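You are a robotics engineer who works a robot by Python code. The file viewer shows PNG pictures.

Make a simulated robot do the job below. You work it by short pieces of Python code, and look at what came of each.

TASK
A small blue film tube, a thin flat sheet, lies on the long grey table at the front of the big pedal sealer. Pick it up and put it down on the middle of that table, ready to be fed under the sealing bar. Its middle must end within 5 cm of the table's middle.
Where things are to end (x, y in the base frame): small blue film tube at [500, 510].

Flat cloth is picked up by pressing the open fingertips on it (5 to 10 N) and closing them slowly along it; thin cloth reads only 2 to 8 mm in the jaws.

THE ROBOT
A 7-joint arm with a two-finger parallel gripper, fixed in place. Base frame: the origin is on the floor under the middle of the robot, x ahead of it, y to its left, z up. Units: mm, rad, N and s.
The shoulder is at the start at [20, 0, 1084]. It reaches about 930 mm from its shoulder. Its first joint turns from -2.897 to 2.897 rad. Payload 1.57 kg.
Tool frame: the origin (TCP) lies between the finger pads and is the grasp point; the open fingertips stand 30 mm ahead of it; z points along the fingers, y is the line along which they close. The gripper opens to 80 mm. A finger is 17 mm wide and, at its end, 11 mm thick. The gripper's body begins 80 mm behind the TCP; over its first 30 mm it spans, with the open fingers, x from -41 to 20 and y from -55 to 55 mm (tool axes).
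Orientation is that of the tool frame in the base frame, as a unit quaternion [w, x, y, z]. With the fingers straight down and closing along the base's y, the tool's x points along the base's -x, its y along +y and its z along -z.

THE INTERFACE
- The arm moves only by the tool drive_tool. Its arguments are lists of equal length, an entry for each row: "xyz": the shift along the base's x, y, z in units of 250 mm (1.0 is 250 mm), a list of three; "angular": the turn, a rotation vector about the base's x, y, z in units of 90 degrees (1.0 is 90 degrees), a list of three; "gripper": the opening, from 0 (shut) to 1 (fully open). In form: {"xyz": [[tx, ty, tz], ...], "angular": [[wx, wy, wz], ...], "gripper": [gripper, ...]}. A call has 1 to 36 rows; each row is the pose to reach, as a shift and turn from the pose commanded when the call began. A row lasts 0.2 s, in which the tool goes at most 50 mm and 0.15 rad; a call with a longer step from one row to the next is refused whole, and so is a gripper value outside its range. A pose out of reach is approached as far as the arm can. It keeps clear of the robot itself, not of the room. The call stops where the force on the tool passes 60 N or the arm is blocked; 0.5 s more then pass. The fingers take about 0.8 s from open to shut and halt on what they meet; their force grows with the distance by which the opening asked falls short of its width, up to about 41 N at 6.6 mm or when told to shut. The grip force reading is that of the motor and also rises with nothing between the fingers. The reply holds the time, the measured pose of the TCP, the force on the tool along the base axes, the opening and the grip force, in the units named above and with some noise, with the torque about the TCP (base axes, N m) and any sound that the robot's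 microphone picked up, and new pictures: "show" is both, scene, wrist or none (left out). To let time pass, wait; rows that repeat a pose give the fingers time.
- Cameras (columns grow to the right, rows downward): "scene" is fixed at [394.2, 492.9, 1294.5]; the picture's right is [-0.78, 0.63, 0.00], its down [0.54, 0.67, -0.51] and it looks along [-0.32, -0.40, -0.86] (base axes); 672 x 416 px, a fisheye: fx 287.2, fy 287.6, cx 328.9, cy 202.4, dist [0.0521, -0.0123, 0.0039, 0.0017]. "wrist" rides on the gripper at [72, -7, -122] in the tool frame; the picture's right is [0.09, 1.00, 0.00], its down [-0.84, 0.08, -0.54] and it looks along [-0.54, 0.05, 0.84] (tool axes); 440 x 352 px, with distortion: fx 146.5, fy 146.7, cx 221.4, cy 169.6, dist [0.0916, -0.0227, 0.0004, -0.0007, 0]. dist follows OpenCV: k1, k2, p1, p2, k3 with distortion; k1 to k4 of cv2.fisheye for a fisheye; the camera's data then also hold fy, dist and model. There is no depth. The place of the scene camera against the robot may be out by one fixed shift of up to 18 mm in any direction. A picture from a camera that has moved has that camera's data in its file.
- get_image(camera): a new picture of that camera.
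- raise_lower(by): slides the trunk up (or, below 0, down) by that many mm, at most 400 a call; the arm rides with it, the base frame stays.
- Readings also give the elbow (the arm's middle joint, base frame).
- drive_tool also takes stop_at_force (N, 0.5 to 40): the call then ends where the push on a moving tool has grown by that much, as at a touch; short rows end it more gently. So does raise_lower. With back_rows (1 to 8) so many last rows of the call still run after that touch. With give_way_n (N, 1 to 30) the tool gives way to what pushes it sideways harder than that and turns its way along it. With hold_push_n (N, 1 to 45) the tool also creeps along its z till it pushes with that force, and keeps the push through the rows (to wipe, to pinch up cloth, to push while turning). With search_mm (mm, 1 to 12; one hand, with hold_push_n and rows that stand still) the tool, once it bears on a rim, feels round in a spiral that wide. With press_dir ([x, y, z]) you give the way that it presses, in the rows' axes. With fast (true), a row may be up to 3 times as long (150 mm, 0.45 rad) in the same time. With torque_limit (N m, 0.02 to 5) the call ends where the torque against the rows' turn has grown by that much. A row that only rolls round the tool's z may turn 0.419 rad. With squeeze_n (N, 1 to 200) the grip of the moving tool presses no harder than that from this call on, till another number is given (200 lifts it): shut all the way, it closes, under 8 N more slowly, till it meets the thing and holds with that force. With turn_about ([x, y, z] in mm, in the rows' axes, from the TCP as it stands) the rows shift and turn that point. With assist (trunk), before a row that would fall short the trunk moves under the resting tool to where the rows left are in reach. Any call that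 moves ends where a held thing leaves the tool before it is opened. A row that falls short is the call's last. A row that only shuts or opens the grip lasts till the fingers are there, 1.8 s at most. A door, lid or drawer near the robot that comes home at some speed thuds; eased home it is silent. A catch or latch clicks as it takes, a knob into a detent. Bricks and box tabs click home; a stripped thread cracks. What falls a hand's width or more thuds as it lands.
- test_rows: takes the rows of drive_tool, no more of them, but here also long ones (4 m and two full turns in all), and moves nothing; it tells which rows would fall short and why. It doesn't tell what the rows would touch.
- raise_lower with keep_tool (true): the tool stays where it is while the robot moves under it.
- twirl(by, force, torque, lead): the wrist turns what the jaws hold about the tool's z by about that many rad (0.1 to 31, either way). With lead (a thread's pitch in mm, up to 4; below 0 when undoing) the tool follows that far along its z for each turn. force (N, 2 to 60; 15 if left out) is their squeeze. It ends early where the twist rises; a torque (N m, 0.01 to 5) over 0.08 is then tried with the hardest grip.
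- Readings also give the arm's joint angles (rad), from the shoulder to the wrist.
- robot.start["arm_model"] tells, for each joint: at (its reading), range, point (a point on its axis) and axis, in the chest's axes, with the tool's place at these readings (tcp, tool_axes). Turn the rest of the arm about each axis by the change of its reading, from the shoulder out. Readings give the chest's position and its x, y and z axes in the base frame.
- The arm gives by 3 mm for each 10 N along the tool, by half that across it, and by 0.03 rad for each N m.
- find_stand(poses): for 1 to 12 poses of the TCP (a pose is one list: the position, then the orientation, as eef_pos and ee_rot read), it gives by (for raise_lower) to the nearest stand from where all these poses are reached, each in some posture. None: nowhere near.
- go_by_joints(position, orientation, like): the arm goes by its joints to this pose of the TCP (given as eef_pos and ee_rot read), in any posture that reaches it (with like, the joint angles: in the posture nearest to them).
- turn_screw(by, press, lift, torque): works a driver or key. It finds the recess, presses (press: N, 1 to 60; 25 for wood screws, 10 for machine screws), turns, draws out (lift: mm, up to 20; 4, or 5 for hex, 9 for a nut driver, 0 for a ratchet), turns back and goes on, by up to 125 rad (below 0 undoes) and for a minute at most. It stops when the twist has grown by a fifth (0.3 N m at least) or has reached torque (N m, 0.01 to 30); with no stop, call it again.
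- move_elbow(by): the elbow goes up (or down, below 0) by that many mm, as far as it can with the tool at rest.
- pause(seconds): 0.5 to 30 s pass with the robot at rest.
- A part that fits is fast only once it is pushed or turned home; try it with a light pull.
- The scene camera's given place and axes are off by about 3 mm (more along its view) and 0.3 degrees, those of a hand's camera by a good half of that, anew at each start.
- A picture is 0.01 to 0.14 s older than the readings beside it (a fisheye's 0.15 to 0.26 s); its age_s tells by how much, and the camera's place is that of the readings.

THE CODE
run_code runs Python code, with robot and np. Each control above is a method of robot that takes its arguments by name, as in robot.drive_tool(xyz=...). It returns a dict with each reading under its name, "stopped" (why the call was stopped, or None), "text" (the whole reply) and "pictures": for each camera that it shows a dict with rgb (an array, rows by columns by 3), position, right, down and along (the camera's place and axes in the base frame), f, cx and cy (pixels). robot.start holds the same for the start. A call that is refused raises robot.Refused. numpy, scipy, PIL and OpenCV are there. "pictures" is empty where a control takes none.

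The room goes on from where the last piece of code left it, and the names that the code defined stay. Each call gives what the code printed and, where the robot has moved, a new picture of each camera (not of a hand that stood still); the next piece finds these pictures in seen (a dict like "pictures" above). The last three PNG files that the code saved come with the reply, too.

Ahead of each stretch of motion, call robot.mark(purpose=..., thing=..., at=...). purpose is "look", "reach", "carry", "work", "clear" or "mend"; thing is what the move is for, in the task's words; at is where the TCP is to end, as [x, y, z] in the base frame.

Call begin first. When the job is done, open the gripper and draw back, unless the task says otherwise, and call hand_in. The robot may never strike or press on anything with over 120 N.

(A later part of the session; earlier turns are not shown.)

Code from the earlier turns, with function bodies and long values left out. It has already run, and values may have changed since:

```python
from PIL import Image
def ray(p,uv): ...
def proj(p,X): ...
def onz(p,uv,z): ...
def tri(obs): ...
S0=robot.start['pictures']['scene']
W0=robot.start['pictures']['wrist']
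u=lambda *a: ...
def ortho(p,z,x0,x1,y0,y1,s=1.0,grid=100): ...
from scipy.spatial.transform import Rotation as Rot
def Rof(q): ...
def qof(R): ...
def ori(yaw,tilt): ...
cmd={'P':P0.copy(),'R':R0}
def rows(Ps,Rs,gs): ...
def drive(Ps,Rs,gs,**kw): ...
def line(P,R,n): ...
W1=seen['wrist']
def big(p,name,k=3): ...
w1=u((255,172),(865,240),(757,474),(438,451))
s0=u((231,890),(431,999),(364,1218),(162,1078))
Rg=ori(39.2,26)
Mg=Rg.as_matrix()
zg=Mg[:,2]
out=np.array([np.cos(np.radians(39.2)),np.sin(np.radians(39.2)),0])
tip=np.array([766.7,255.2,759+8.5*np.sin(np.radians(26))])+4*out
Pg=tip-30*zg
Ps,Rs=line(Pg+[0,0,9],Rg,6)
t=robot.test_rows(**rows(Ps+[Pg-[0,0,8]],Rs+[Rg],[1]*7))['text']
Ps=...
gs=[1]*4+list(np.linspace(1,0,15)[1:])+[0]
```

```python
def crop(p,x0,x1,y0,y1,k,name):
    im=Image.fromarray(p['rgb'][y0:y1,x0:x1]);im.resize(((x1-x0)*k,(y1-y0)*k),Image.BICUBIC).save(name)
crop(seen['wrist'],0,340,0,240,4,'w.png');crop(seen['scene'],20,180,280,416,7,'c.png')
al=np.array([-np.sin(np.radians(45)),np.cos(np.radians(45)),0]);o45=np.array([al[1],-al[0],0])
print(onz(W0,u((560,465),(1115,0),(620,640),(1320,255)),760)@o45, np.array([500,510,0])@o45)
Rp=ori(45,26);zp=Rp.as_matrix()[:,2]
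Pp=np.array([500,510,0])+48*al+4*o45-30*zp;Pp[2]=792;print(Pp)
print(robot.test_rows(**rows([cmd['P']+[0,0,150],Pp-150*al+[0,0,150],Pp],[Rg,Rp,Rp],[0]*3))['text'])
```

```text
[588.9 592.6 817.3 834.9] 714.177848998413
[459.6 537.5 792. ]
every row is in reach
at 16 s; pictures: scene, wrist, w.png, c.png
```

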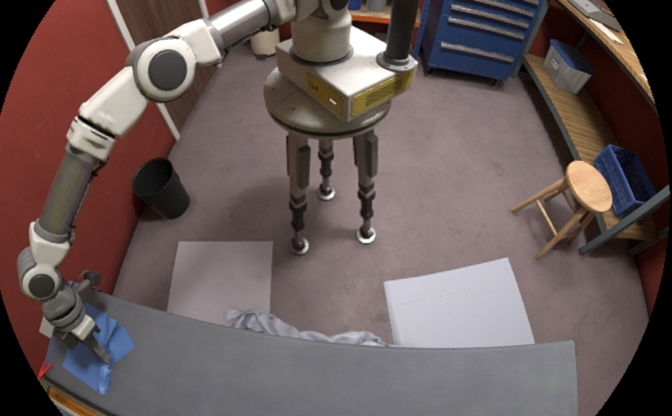

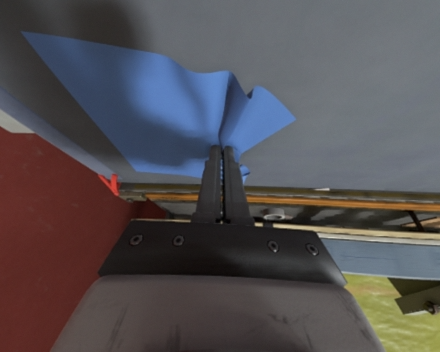

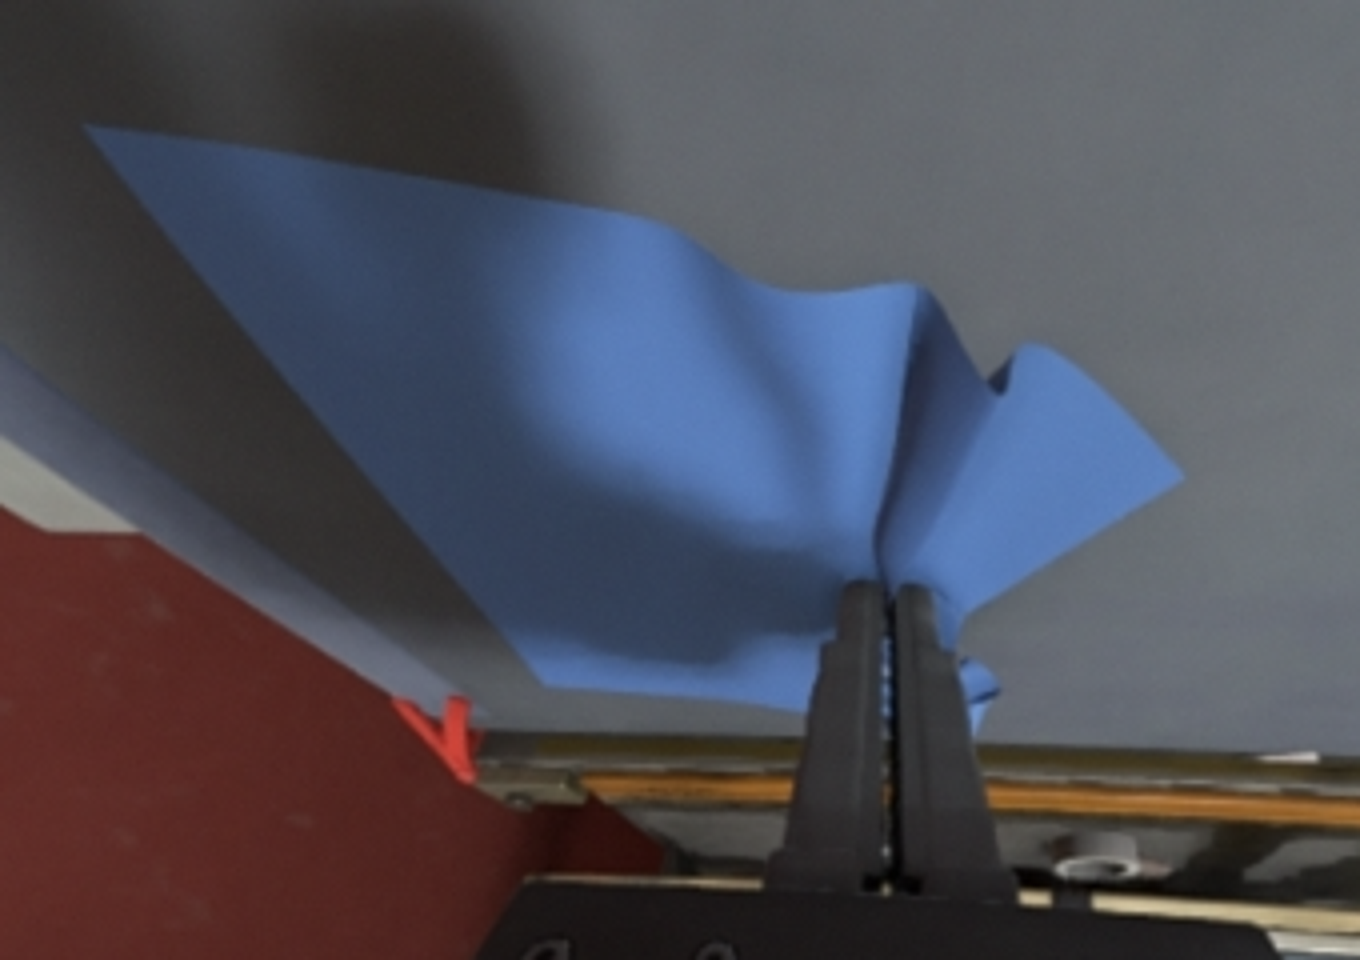

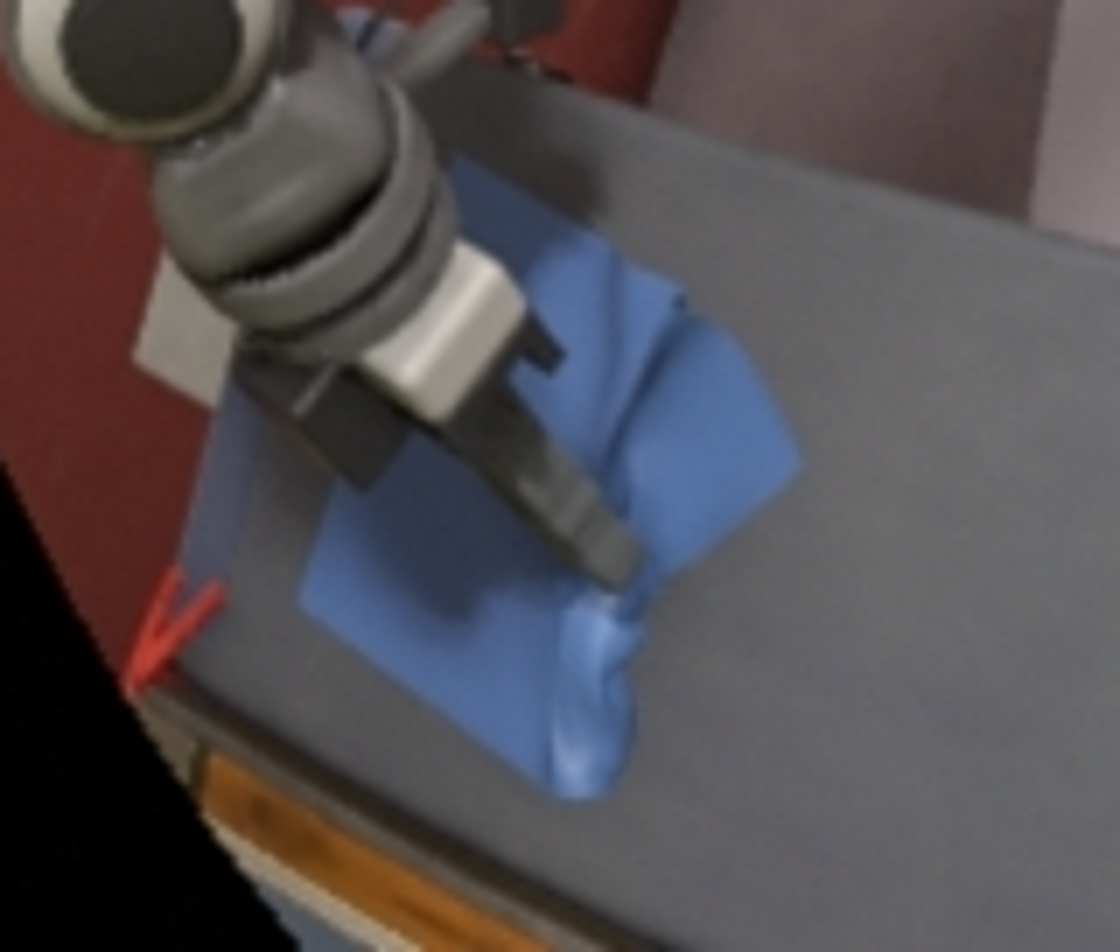

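```python
def bez(ctrl,R,n):
    from math import comb
    s=(1-np.cos(np.pi*np.arange(1,n+1)/n))/2
    C=[cmd['P']]+[np.array(c,float) for c in ctrl];m=len(C)-1
    rv=(R*cmd['R'].inv()).as_rotvec()
    return [sum(comb(m,i)*k**i*(1-k)**(m-i)*C[i] for i in range(m+1)) for k in s],[Rot.from_rotvec(rv*k)*cmd['R'] for k in s]
Pa=Pp-200*al+[0,0,185]
Ps,Rs=bez([cmd['P']+[0,0,110],Pa-130*al,Pa],Rp,16)
robot.mark(purpose='carry',thing='small blue film tube',at=Pa.tolist())
r=drive(Ps,Rs,[0]*16)
```

```text
time_s: 19.8
eef_pos: [597.4, 396.2, 972.3]
ee_rot: [0.209, -0.373, 0.9, 0.084]
force: [0.4, -0.4, -0.1]
ft_torque: [-0.01, 0.04, 0.03]
width: 1.7
grasp_force: 41.3
joint angles: [-0.436, 0.836, 0.239, 1.236, -0.136, 0.641, -0.136]
elbow: [280.8, 129.4, 1302.5]
joints allow a turn about the tool's z of: [3.84, -3.316]
trunk travel left (down, up): [-264.0, 216.0]
chest position: [0.0, 0.7, 1084.9]
chest axes: [[1.0, 0.0, 0.0], [0.0, 1.0, -0.0001], [0.0, 0.0001, 1.0]]
at 20 s; pictures: scene, wrist
```

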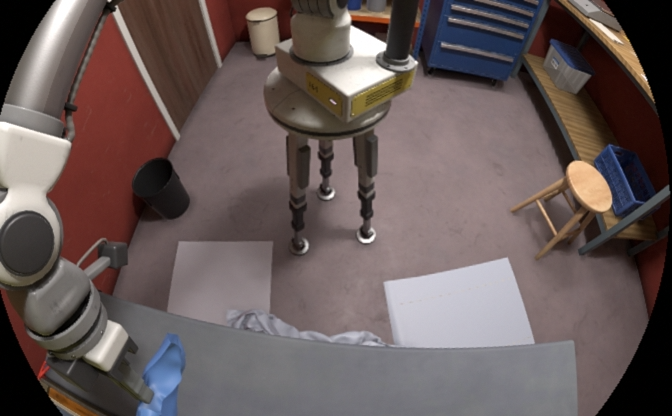

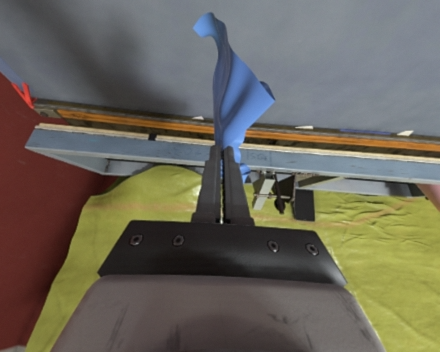

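```python
W2=seen['wrist'];S2=seen['scene']
crop(W2,140,340,0,200,5,'w.png');crop(S2,90,230,316,416,8,'c.png')
print(tri([(W2,(210,12)),(S2,(178,335))]),tri([(W2,(193,28)),(S2,(167,335))]))
```

```text
(array([563.2, 331.5, 862.5]), [np.float64(0.542525811667322), np.float64(0.5425258116673264)]) (array([576.3, 326.6, 876.1]), [np.float64(1.2266860669496245), np.float64(1.226686066949624)])
at 20 s; pictures: w.png, c.png
```

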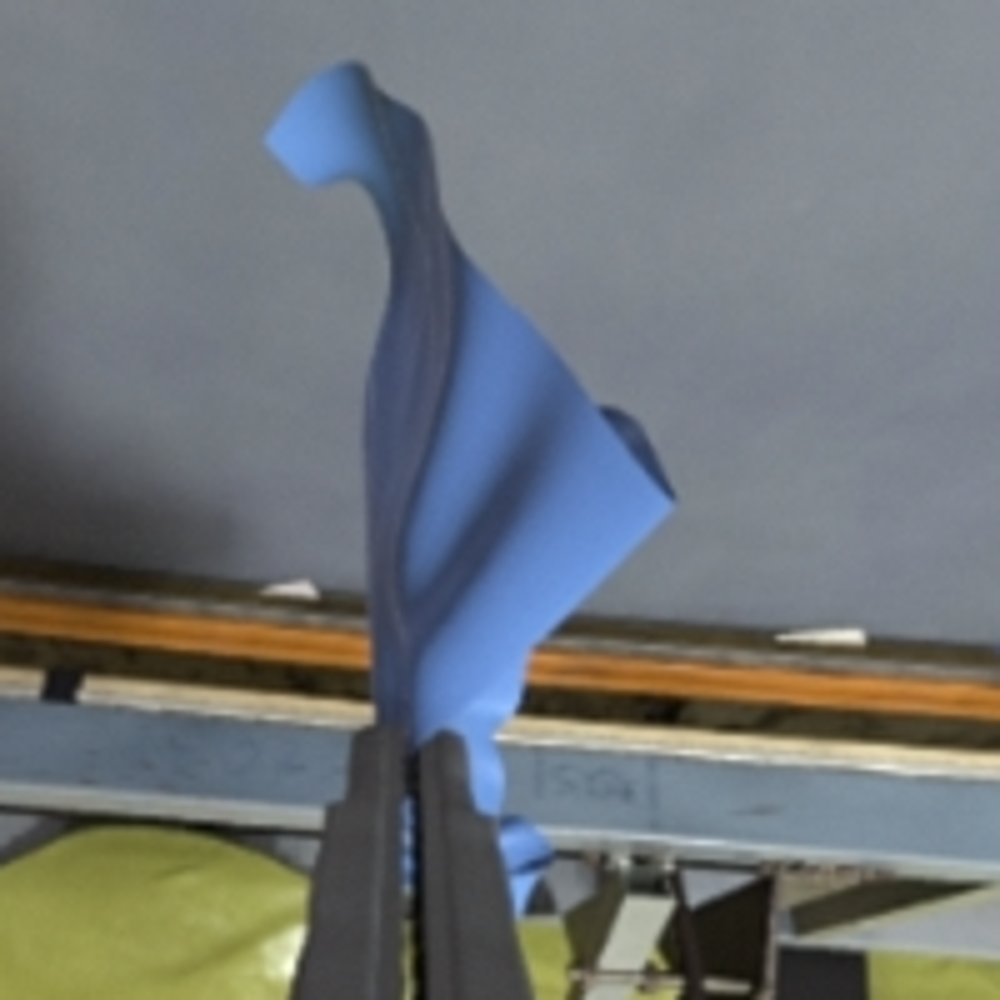

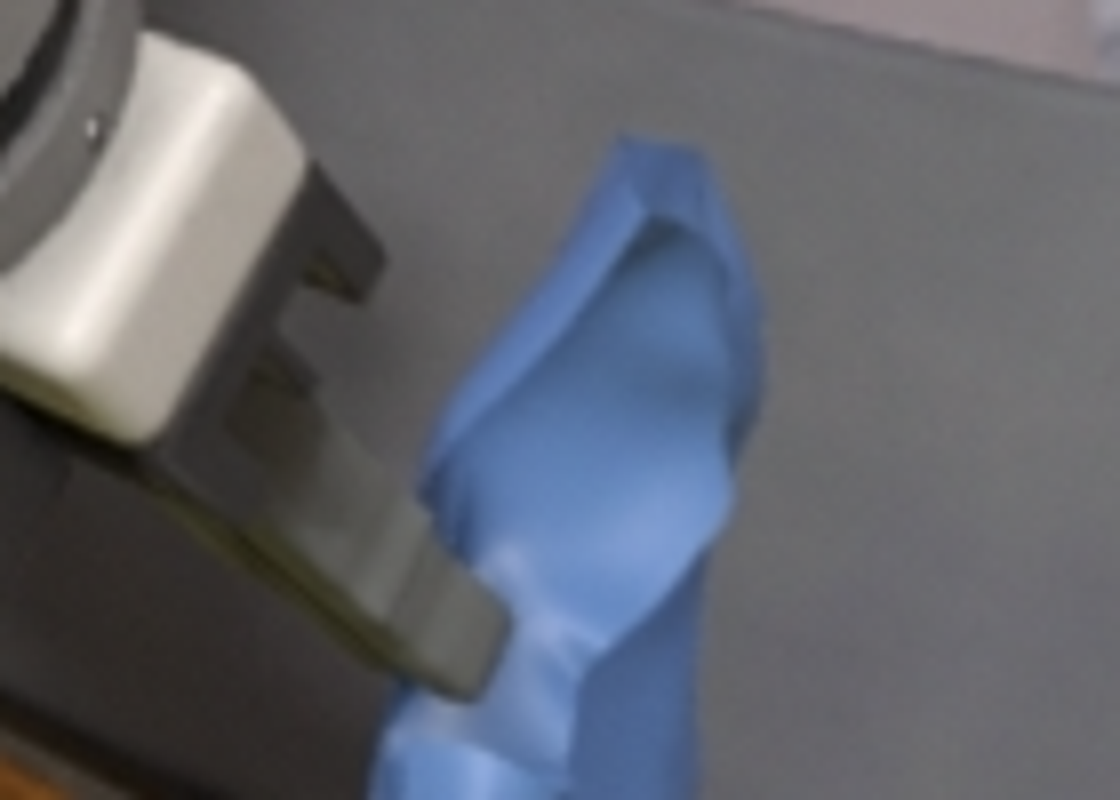

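```python
cmd['P']=np.array(r['eef_pos'])
Pe=Pp+[0,0,5]
Ps,Rs=bez([Pe-120*al+[0,0,50],Pe],Rp,16)
robot.mark(purpose='carry',thing='small blue film tube',at=Pp.tolist())
r=drive(Ps,Rs,[0]*16,show='both')
W3=r['pictures']['wrist'];S3=r['pictures']['scene']
big(W3,'w.png')
Image.fromarray(np.hstack([ortho(W3,761,300,750,300,750,2),ortho(S3,761,300,750,300,750,2)])).save('o.png')
```

```text
time_s: 23.9
eef_pos: [458.6, 536.1, 795.5]
ee_rot: [0.208, -0.373, 0.9, 0.085]
force: [0.1, 0.7, 0.8]
ft_torque: [0.01, 0.01, -0.06]
width: 1.7
grasp_force: 40.5
joint angles: [-0.909, 1.093, -0.009, 1.286, -0.157, 0.316, 0.258]
elbow: [229.1, 263.3, 1221.2]
joints allow a turn about the tool's z of: [3.665, -3.84]
trunk travel left (down, up): [-264.0, 216.0]
chest position: [0.0, 0.6, 1084.9]
chest axes: [[1.0, 0.0, 0.0001], [0.0, 1.0, 0.0], [-0.0001, 0.0, 1.0]]
at 24 s; pictures: scene, wrist, w.png, o.png
```

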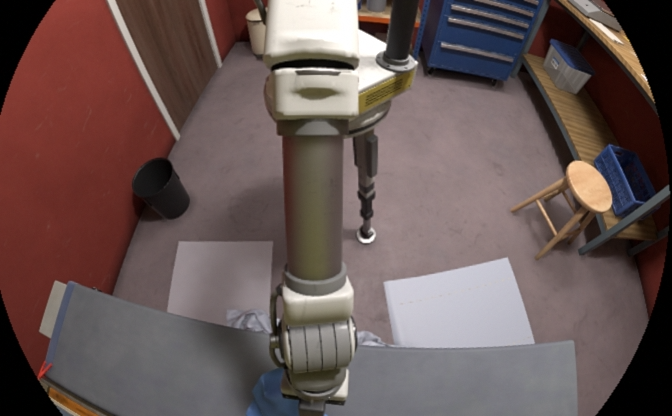

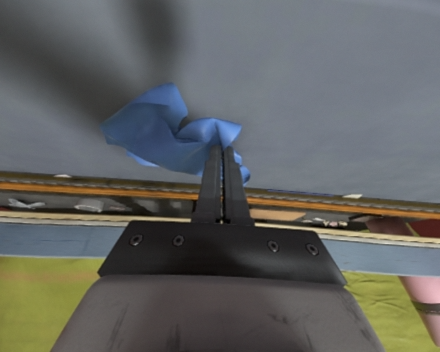

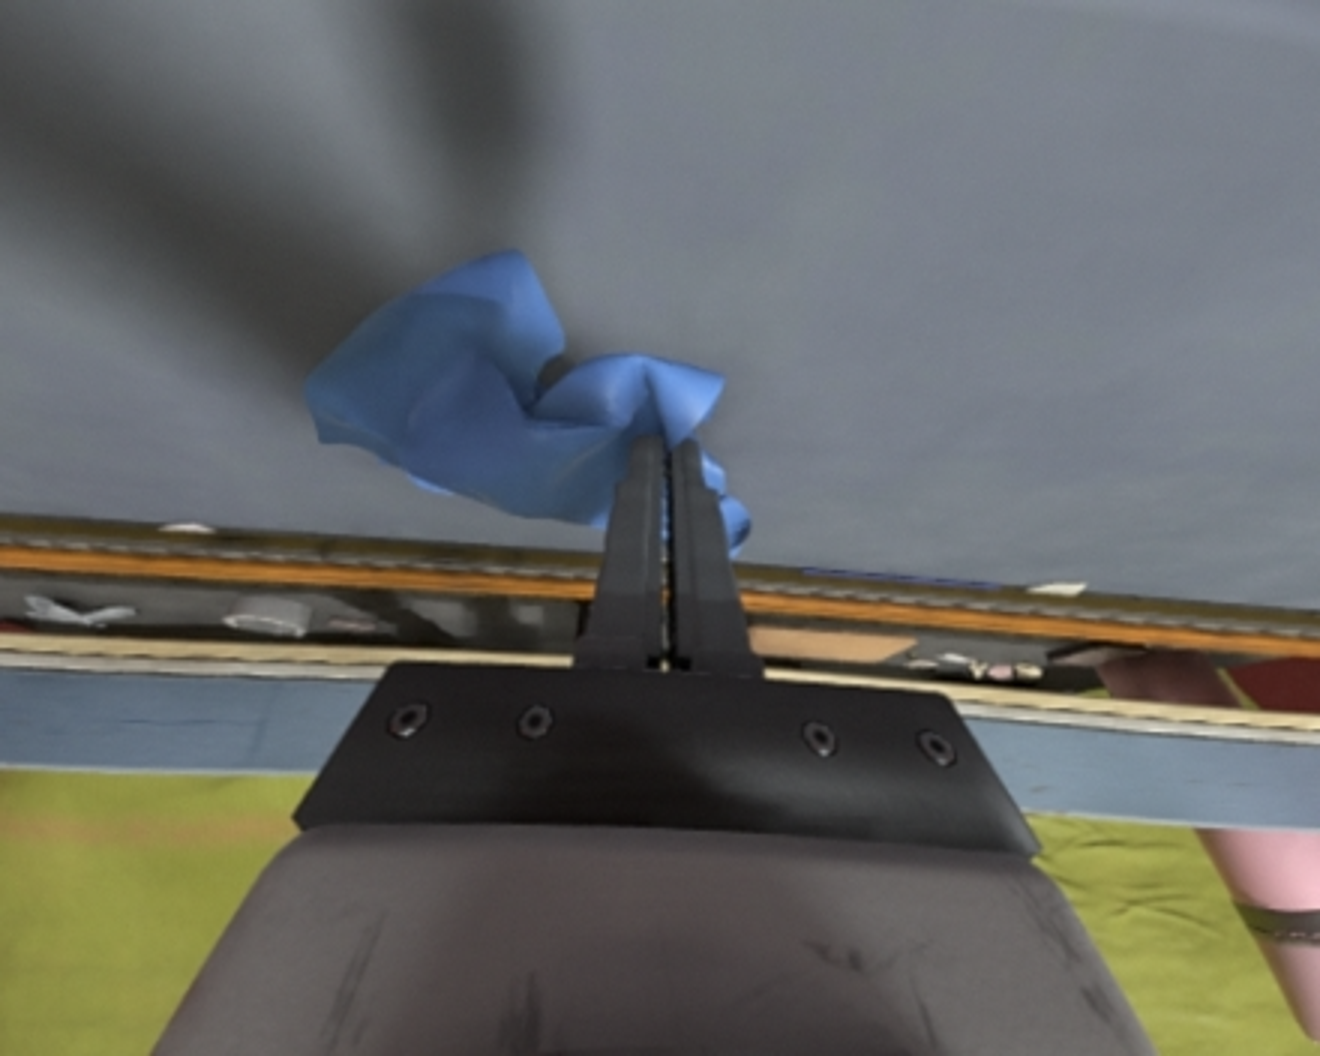

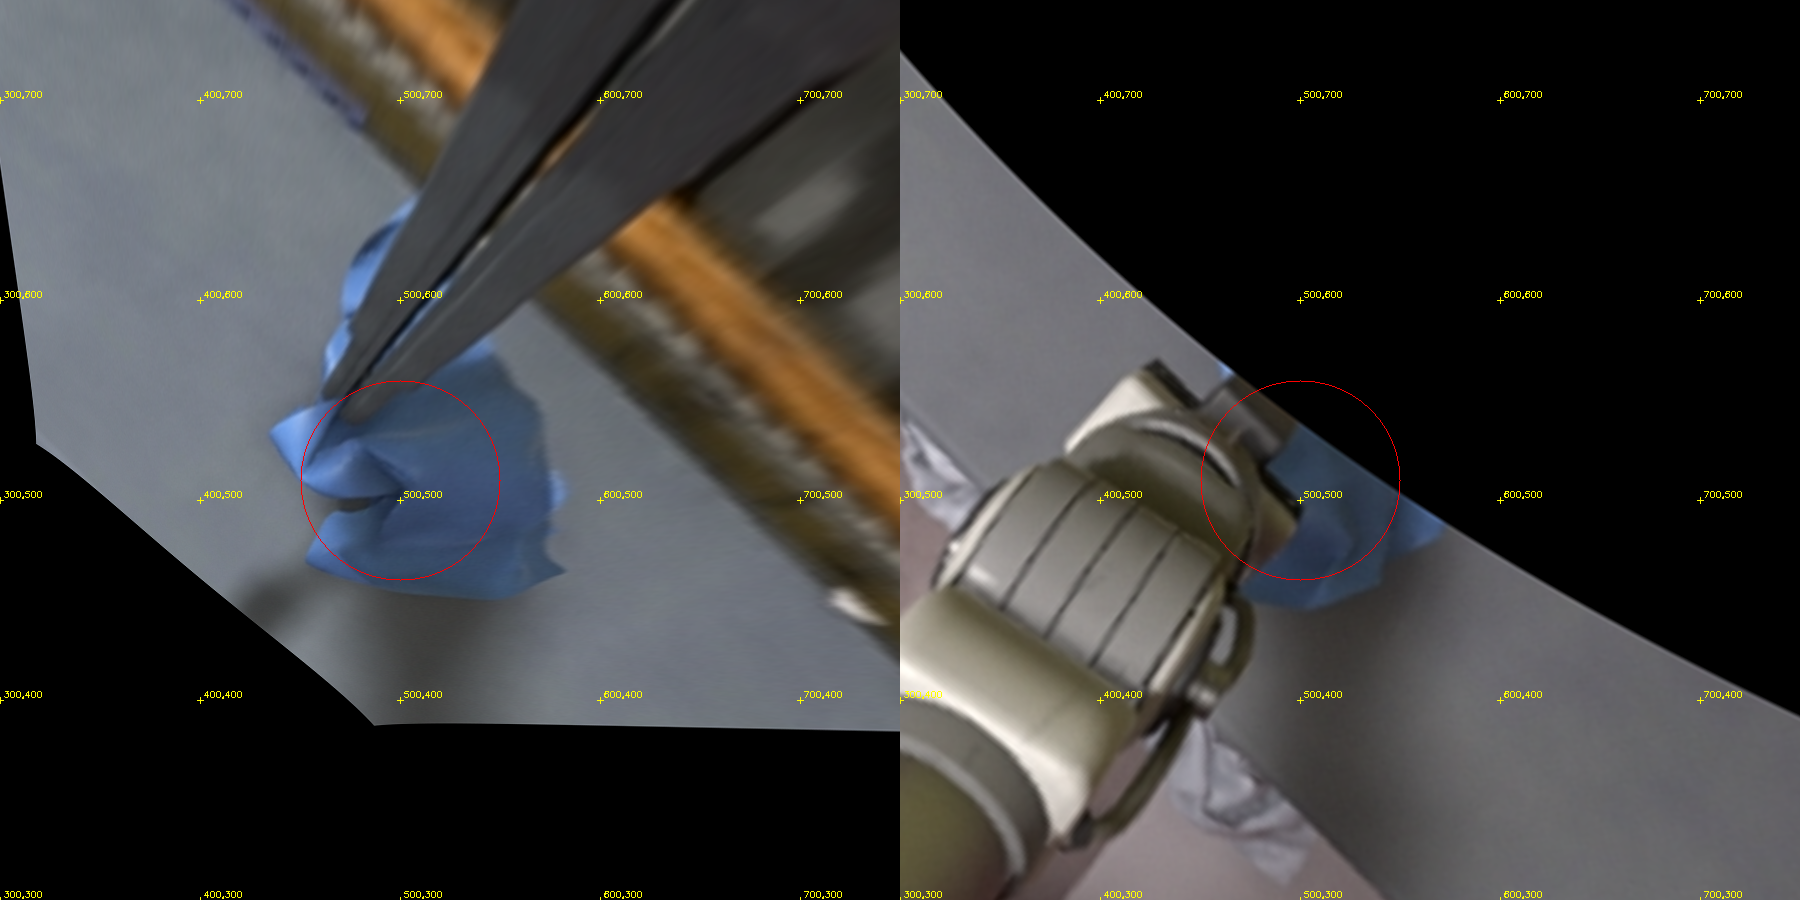

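```python
g=robot.get_image(camera='wrist');W4=g['pictures']['wrist'];print(g['text'])
crop(W4,70,290,60,200,6,'w.png')
print(np.abs(W4['rgb'].astype(int)-W3['rgb']).max())
```

```text
taken
92
at 24 s; pictures: w.png
```

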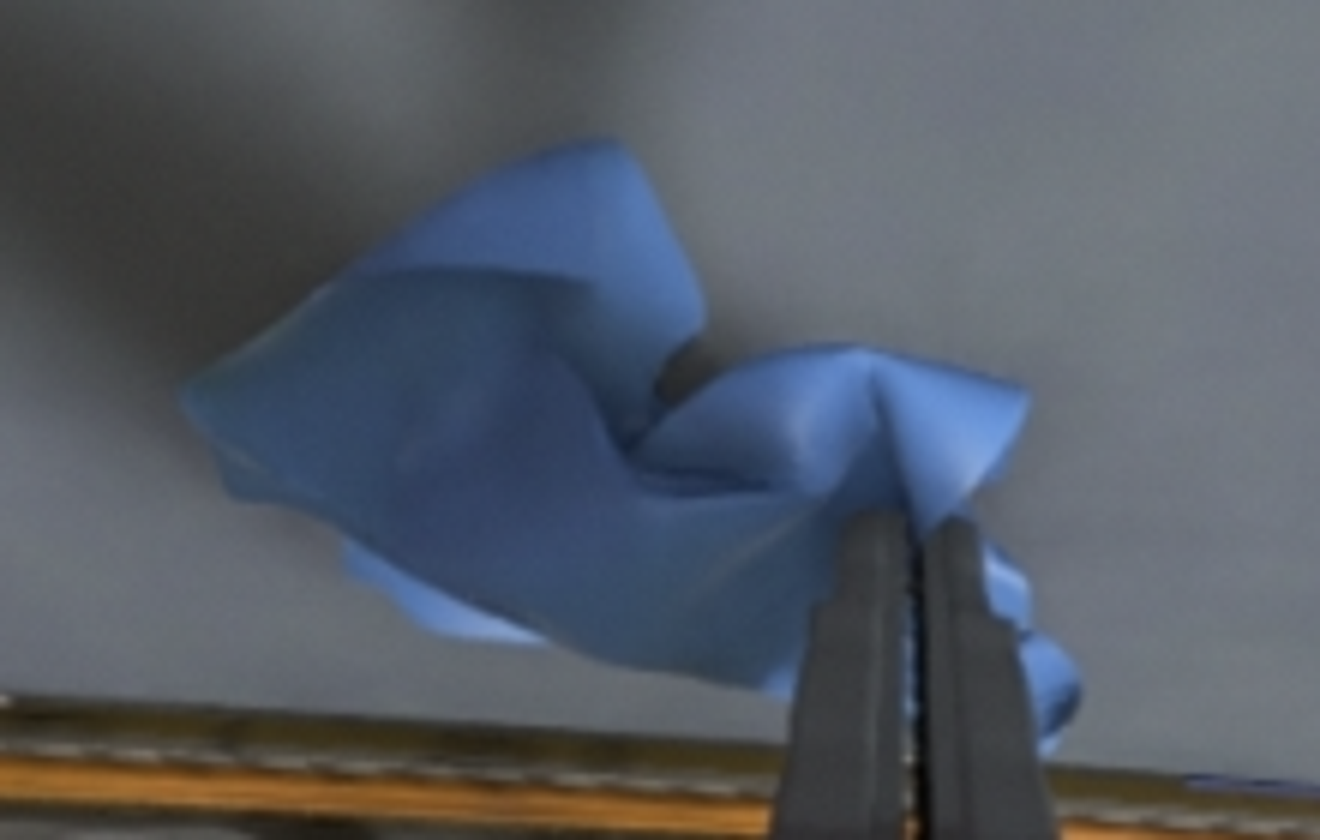

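```python
robot.mark(purpose='carry',thing='small blue film tube',at=Pp.tolist())
Pd=cmd['P']-[0,0,3]
gs=[0]*3+list(np.linspace(0.17,1,10))
r=drive([Pd]*len(gs),[Rp]*len(gs),gs,hold_push_n=3,press_dir=[0,0,-1],show='wrist')
big(r['pictures']['wrist'],'w.png')
```

```text
time_s: 27.6
eef_pos: [459.6, 536.4, 790.8]
ee_rot: [0.209, -0.374, 0.9, 0.083]
force: [-0.4, 1.5, 1.7]
mean force: [-0.32, 0.09, 2.7]
ft_torque: [-0.05, -0.08, 0.0]
width: 79.8
grasp_force: 0.1
joint angles: [-0.911, 1.101, -0.012, 1.281, -0.159, 0.309, 0.26]
elbow: [226.8, 268.6, 1217.4]
joints allow a turn about the tool's z of: [3.665, -3.84]
trunk travel left (down, up): [-264.0, 216.0]
chest position: [-0.1, 0.5, 1084.9]
chest axes: [[1.0, 0.0, 0.0002], [0.0, 1.0, 0.0001], [-0.0002, -0.0001, 1.0]]
at 28 s; pictures: scene, wrist, w.png
```

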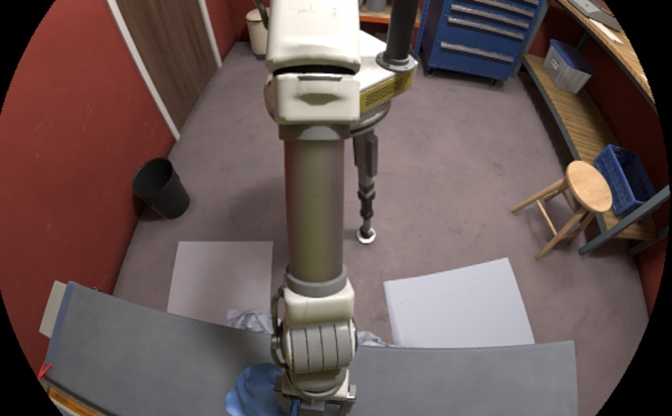

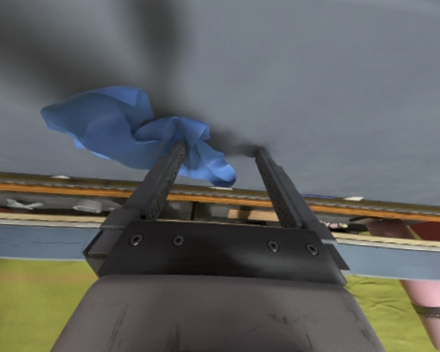

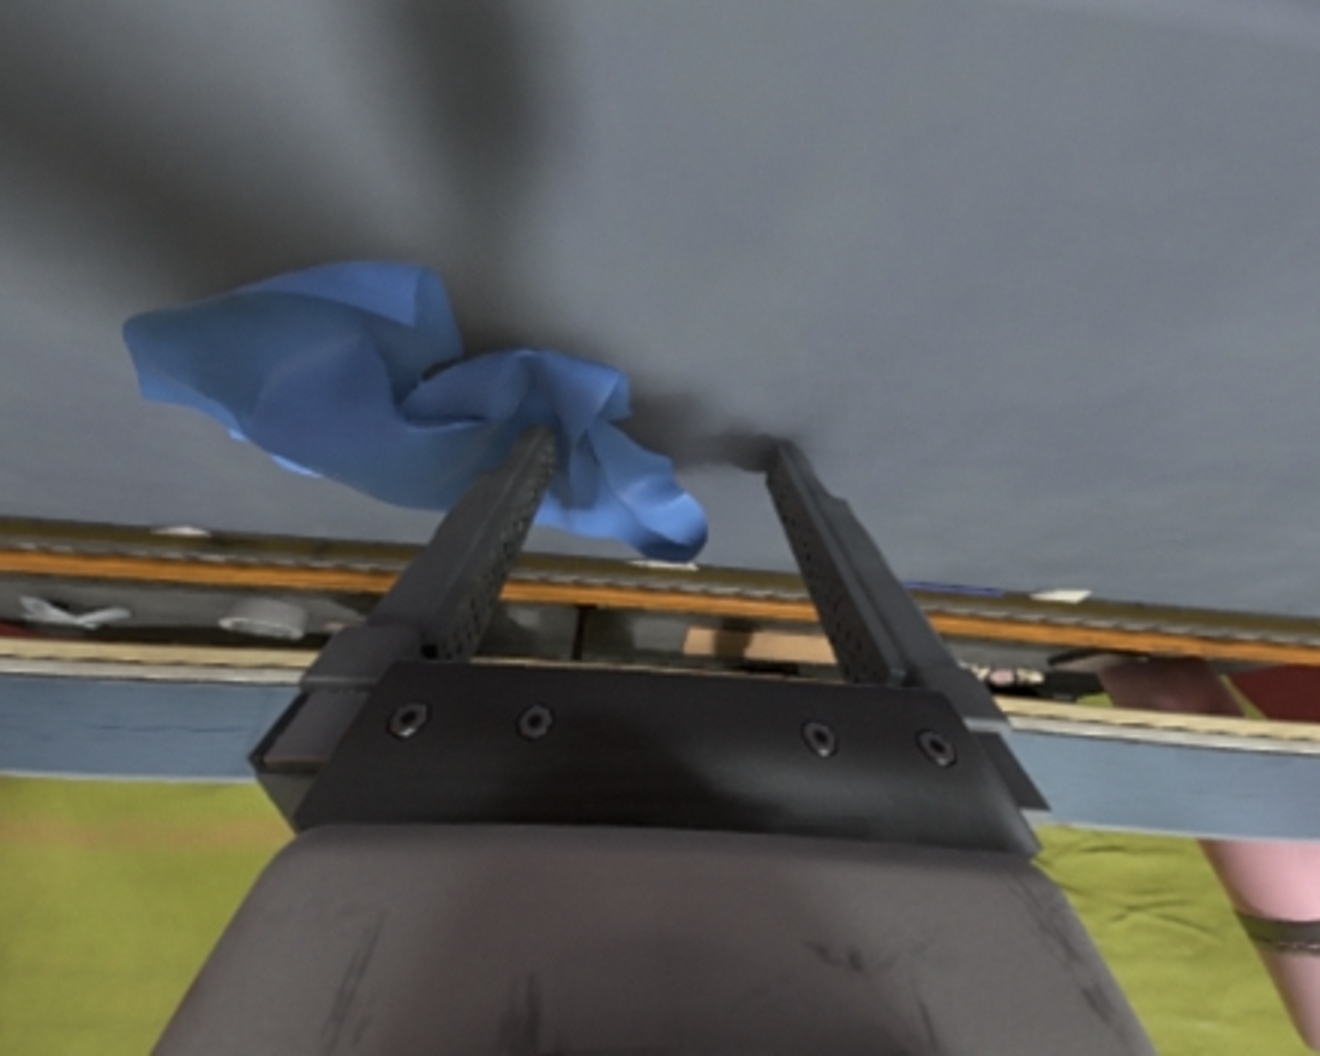

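```python
W5=robot.get_image(camera='wrist')['pictures']['wrist'];S5=robot.get_image(camera='scene')['pictures']['scene']
crop(W5,30,280,60,200,6,'w.png');crop(S5,210,370,346,416,8,'c.png')
Image.fromarray(np.hstack([ortho(W5,768,300,750,300,750,2),ortho(S5,768,300,750,300,750,2)])).save('o.png')
```

```text
at 29 s; pictures: w.png, c.png, o.png
```

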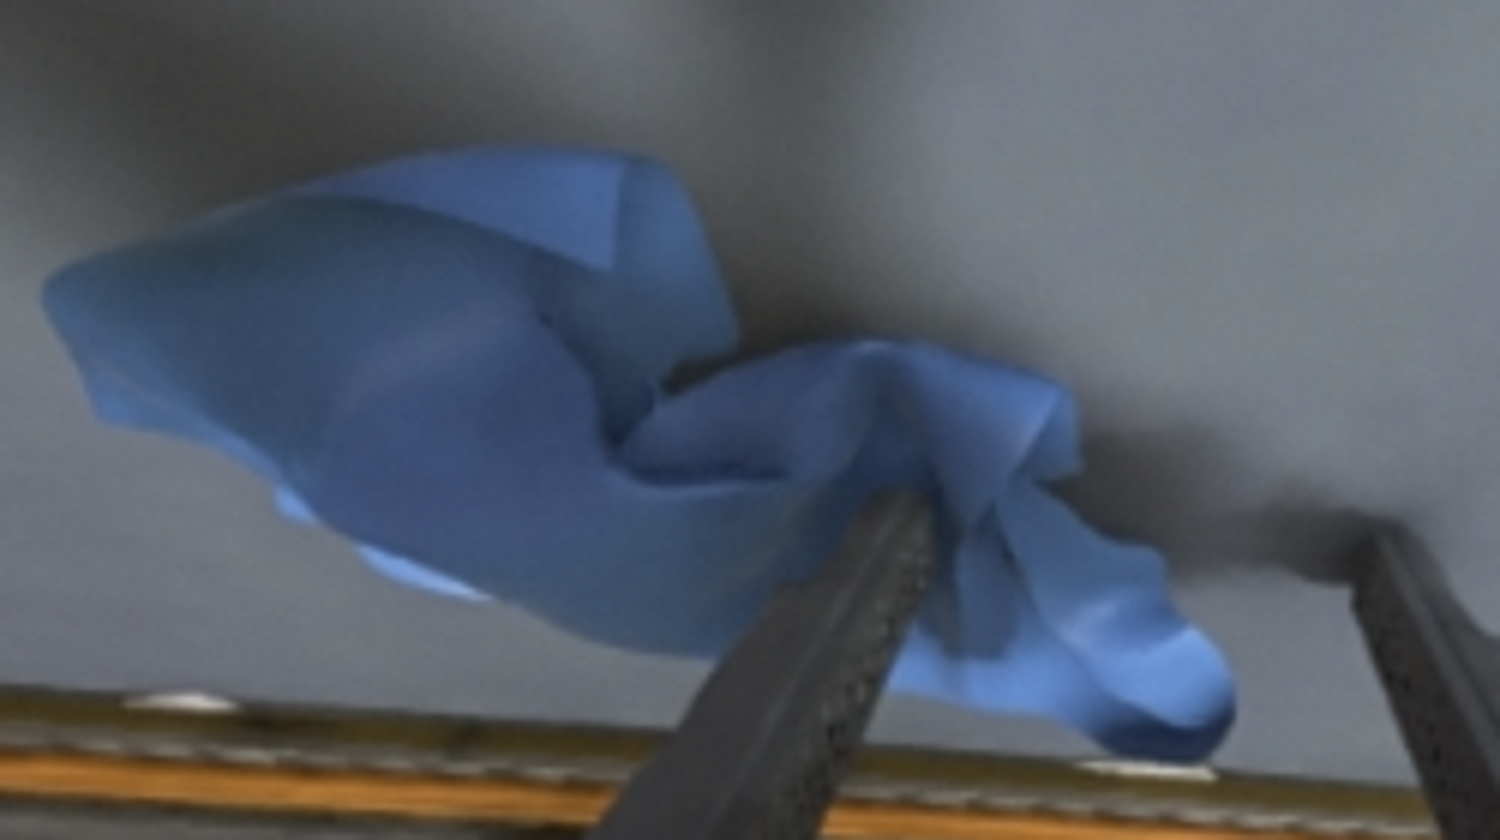

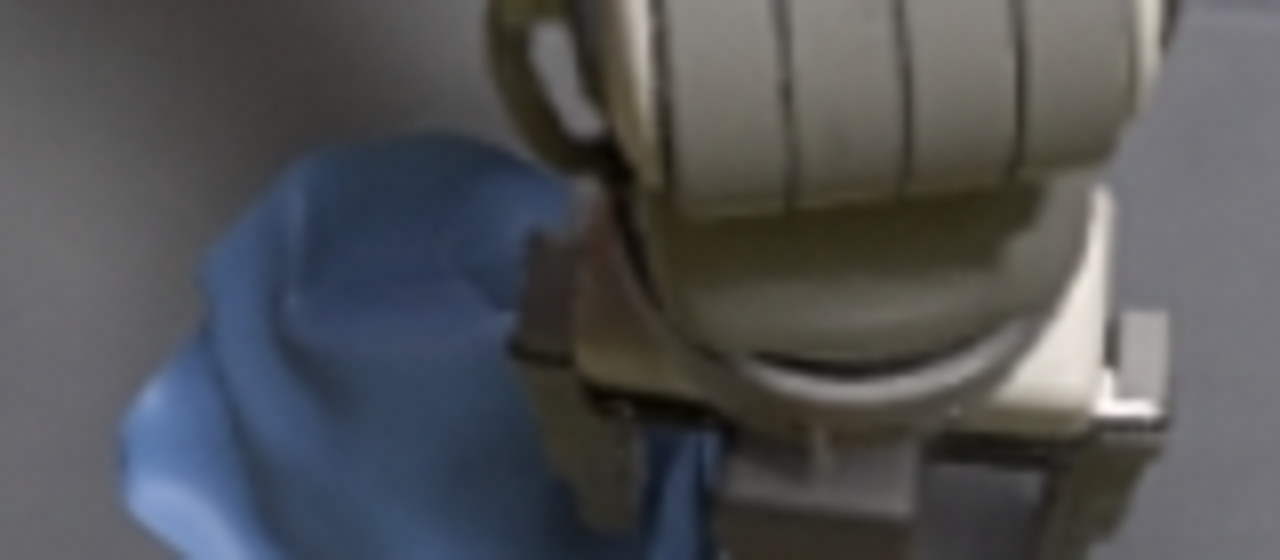

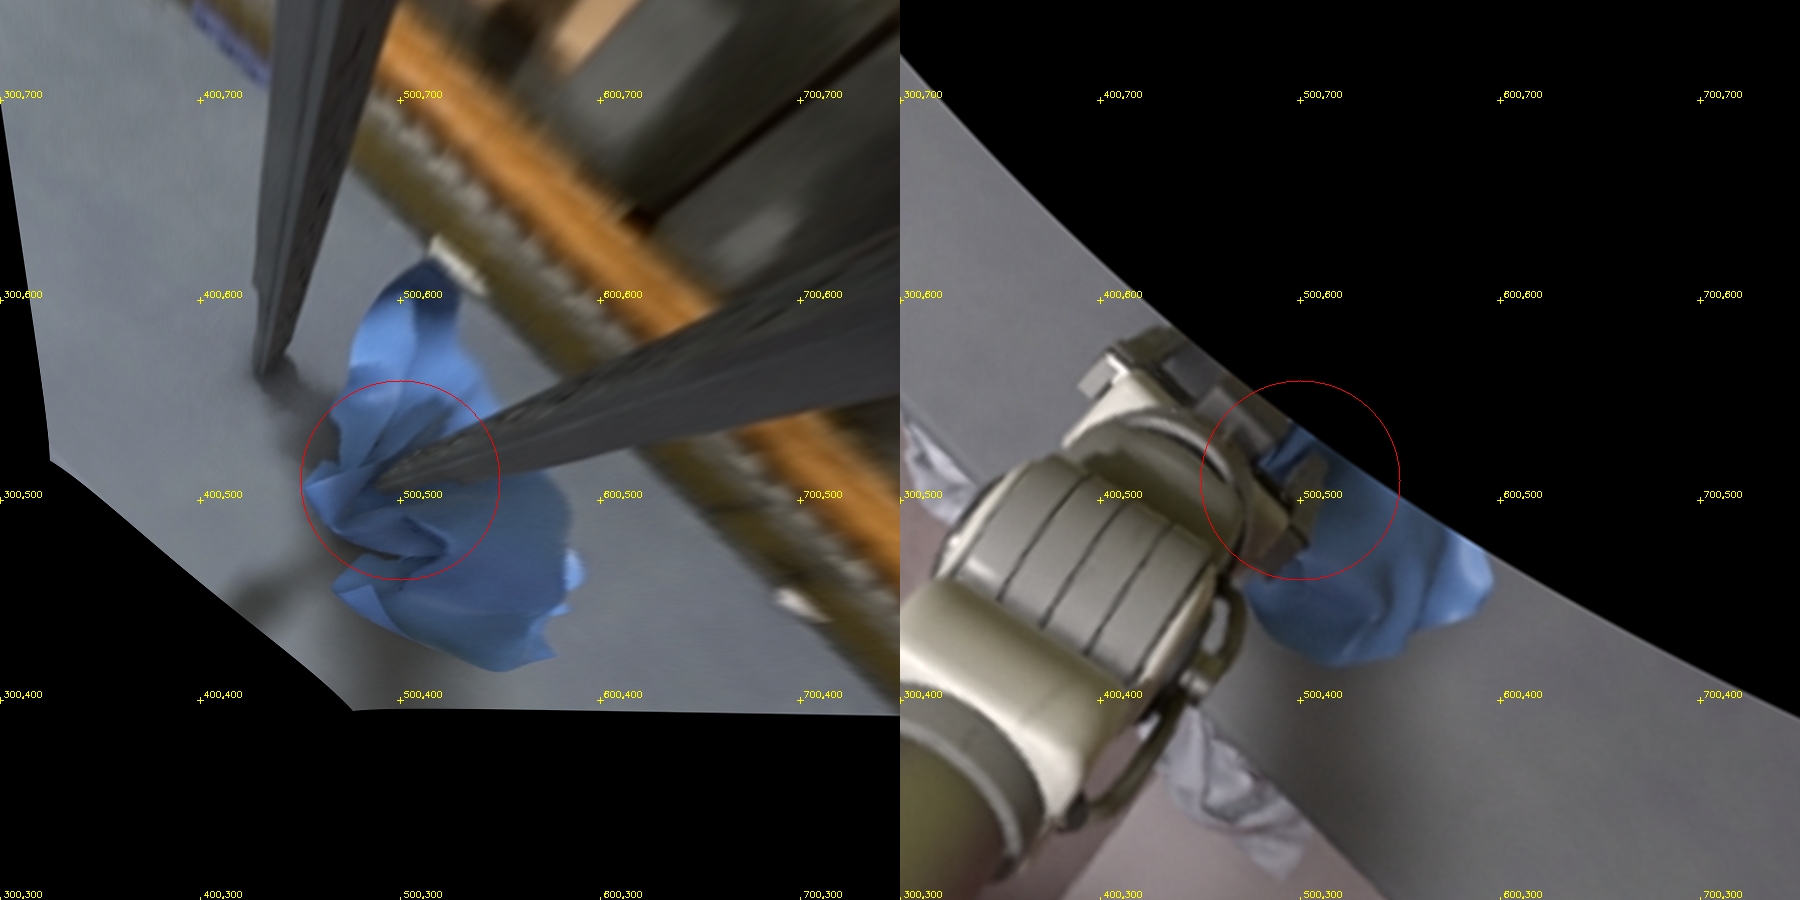

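```python
Pc=np.array([480,485,895.]);Rc=ori(45,14)
Ps,Rs=bez([cmd['P']-70*zp,Pc],Rc,8)
t=robot.test_rows(**rows(Ps,Rs,[1]*8))['text'];print(t)
robot.mark(purpose='clear',thing='small blue film tube',at=Pc.tolist())
r=drive(Ps,Rs,[1]*8)
def look(z=765):
    W=robot.get_image(camera='wrist')['pictures']['wrist'];S=robot.get_image(camera='scene')['pictures']['scene']
    crop(W,80,360,0,200,5,'w.png')
    Image.fromarray(np.hstack([ortho(W,z,350,700,330,680,2.6,50),ortho(S,z,350,700,330,680,2.6,50)])).save('o.png')
    return W,S
W6,S6=look()
```

```text
every row is in reach
time_s: 31.0
eef_pos: [480.2, 484.2, 894.2]
ee_rot: [0.113, -0.381, 0.917, 0.046]
force: [-0.3, 0.0, 0.3]
ft_torque: [0.01, 0.03, -0.01]
width: 79.9
grasp_force: 0.0
joint angles: [-0.759, 0.937, 0.098, 1.216, -0.124, 0.745, 0.099]
elbow: [242.7, 215.9, 1271.9]
joints allow a turn about the tool's z of: [3.491, -3.491]
trunk travel left (down, up): [-264.0, 216.0]
chest position: [0.0, 0.6, 1084.9]
chest axes: [[1.0, 0.0, 0.0], [0.0, 1.0, -0.0001], [0.0, 0.0001, 1.0]]
at 31 s; pictures: scene, wrist, w.png, o.png
```

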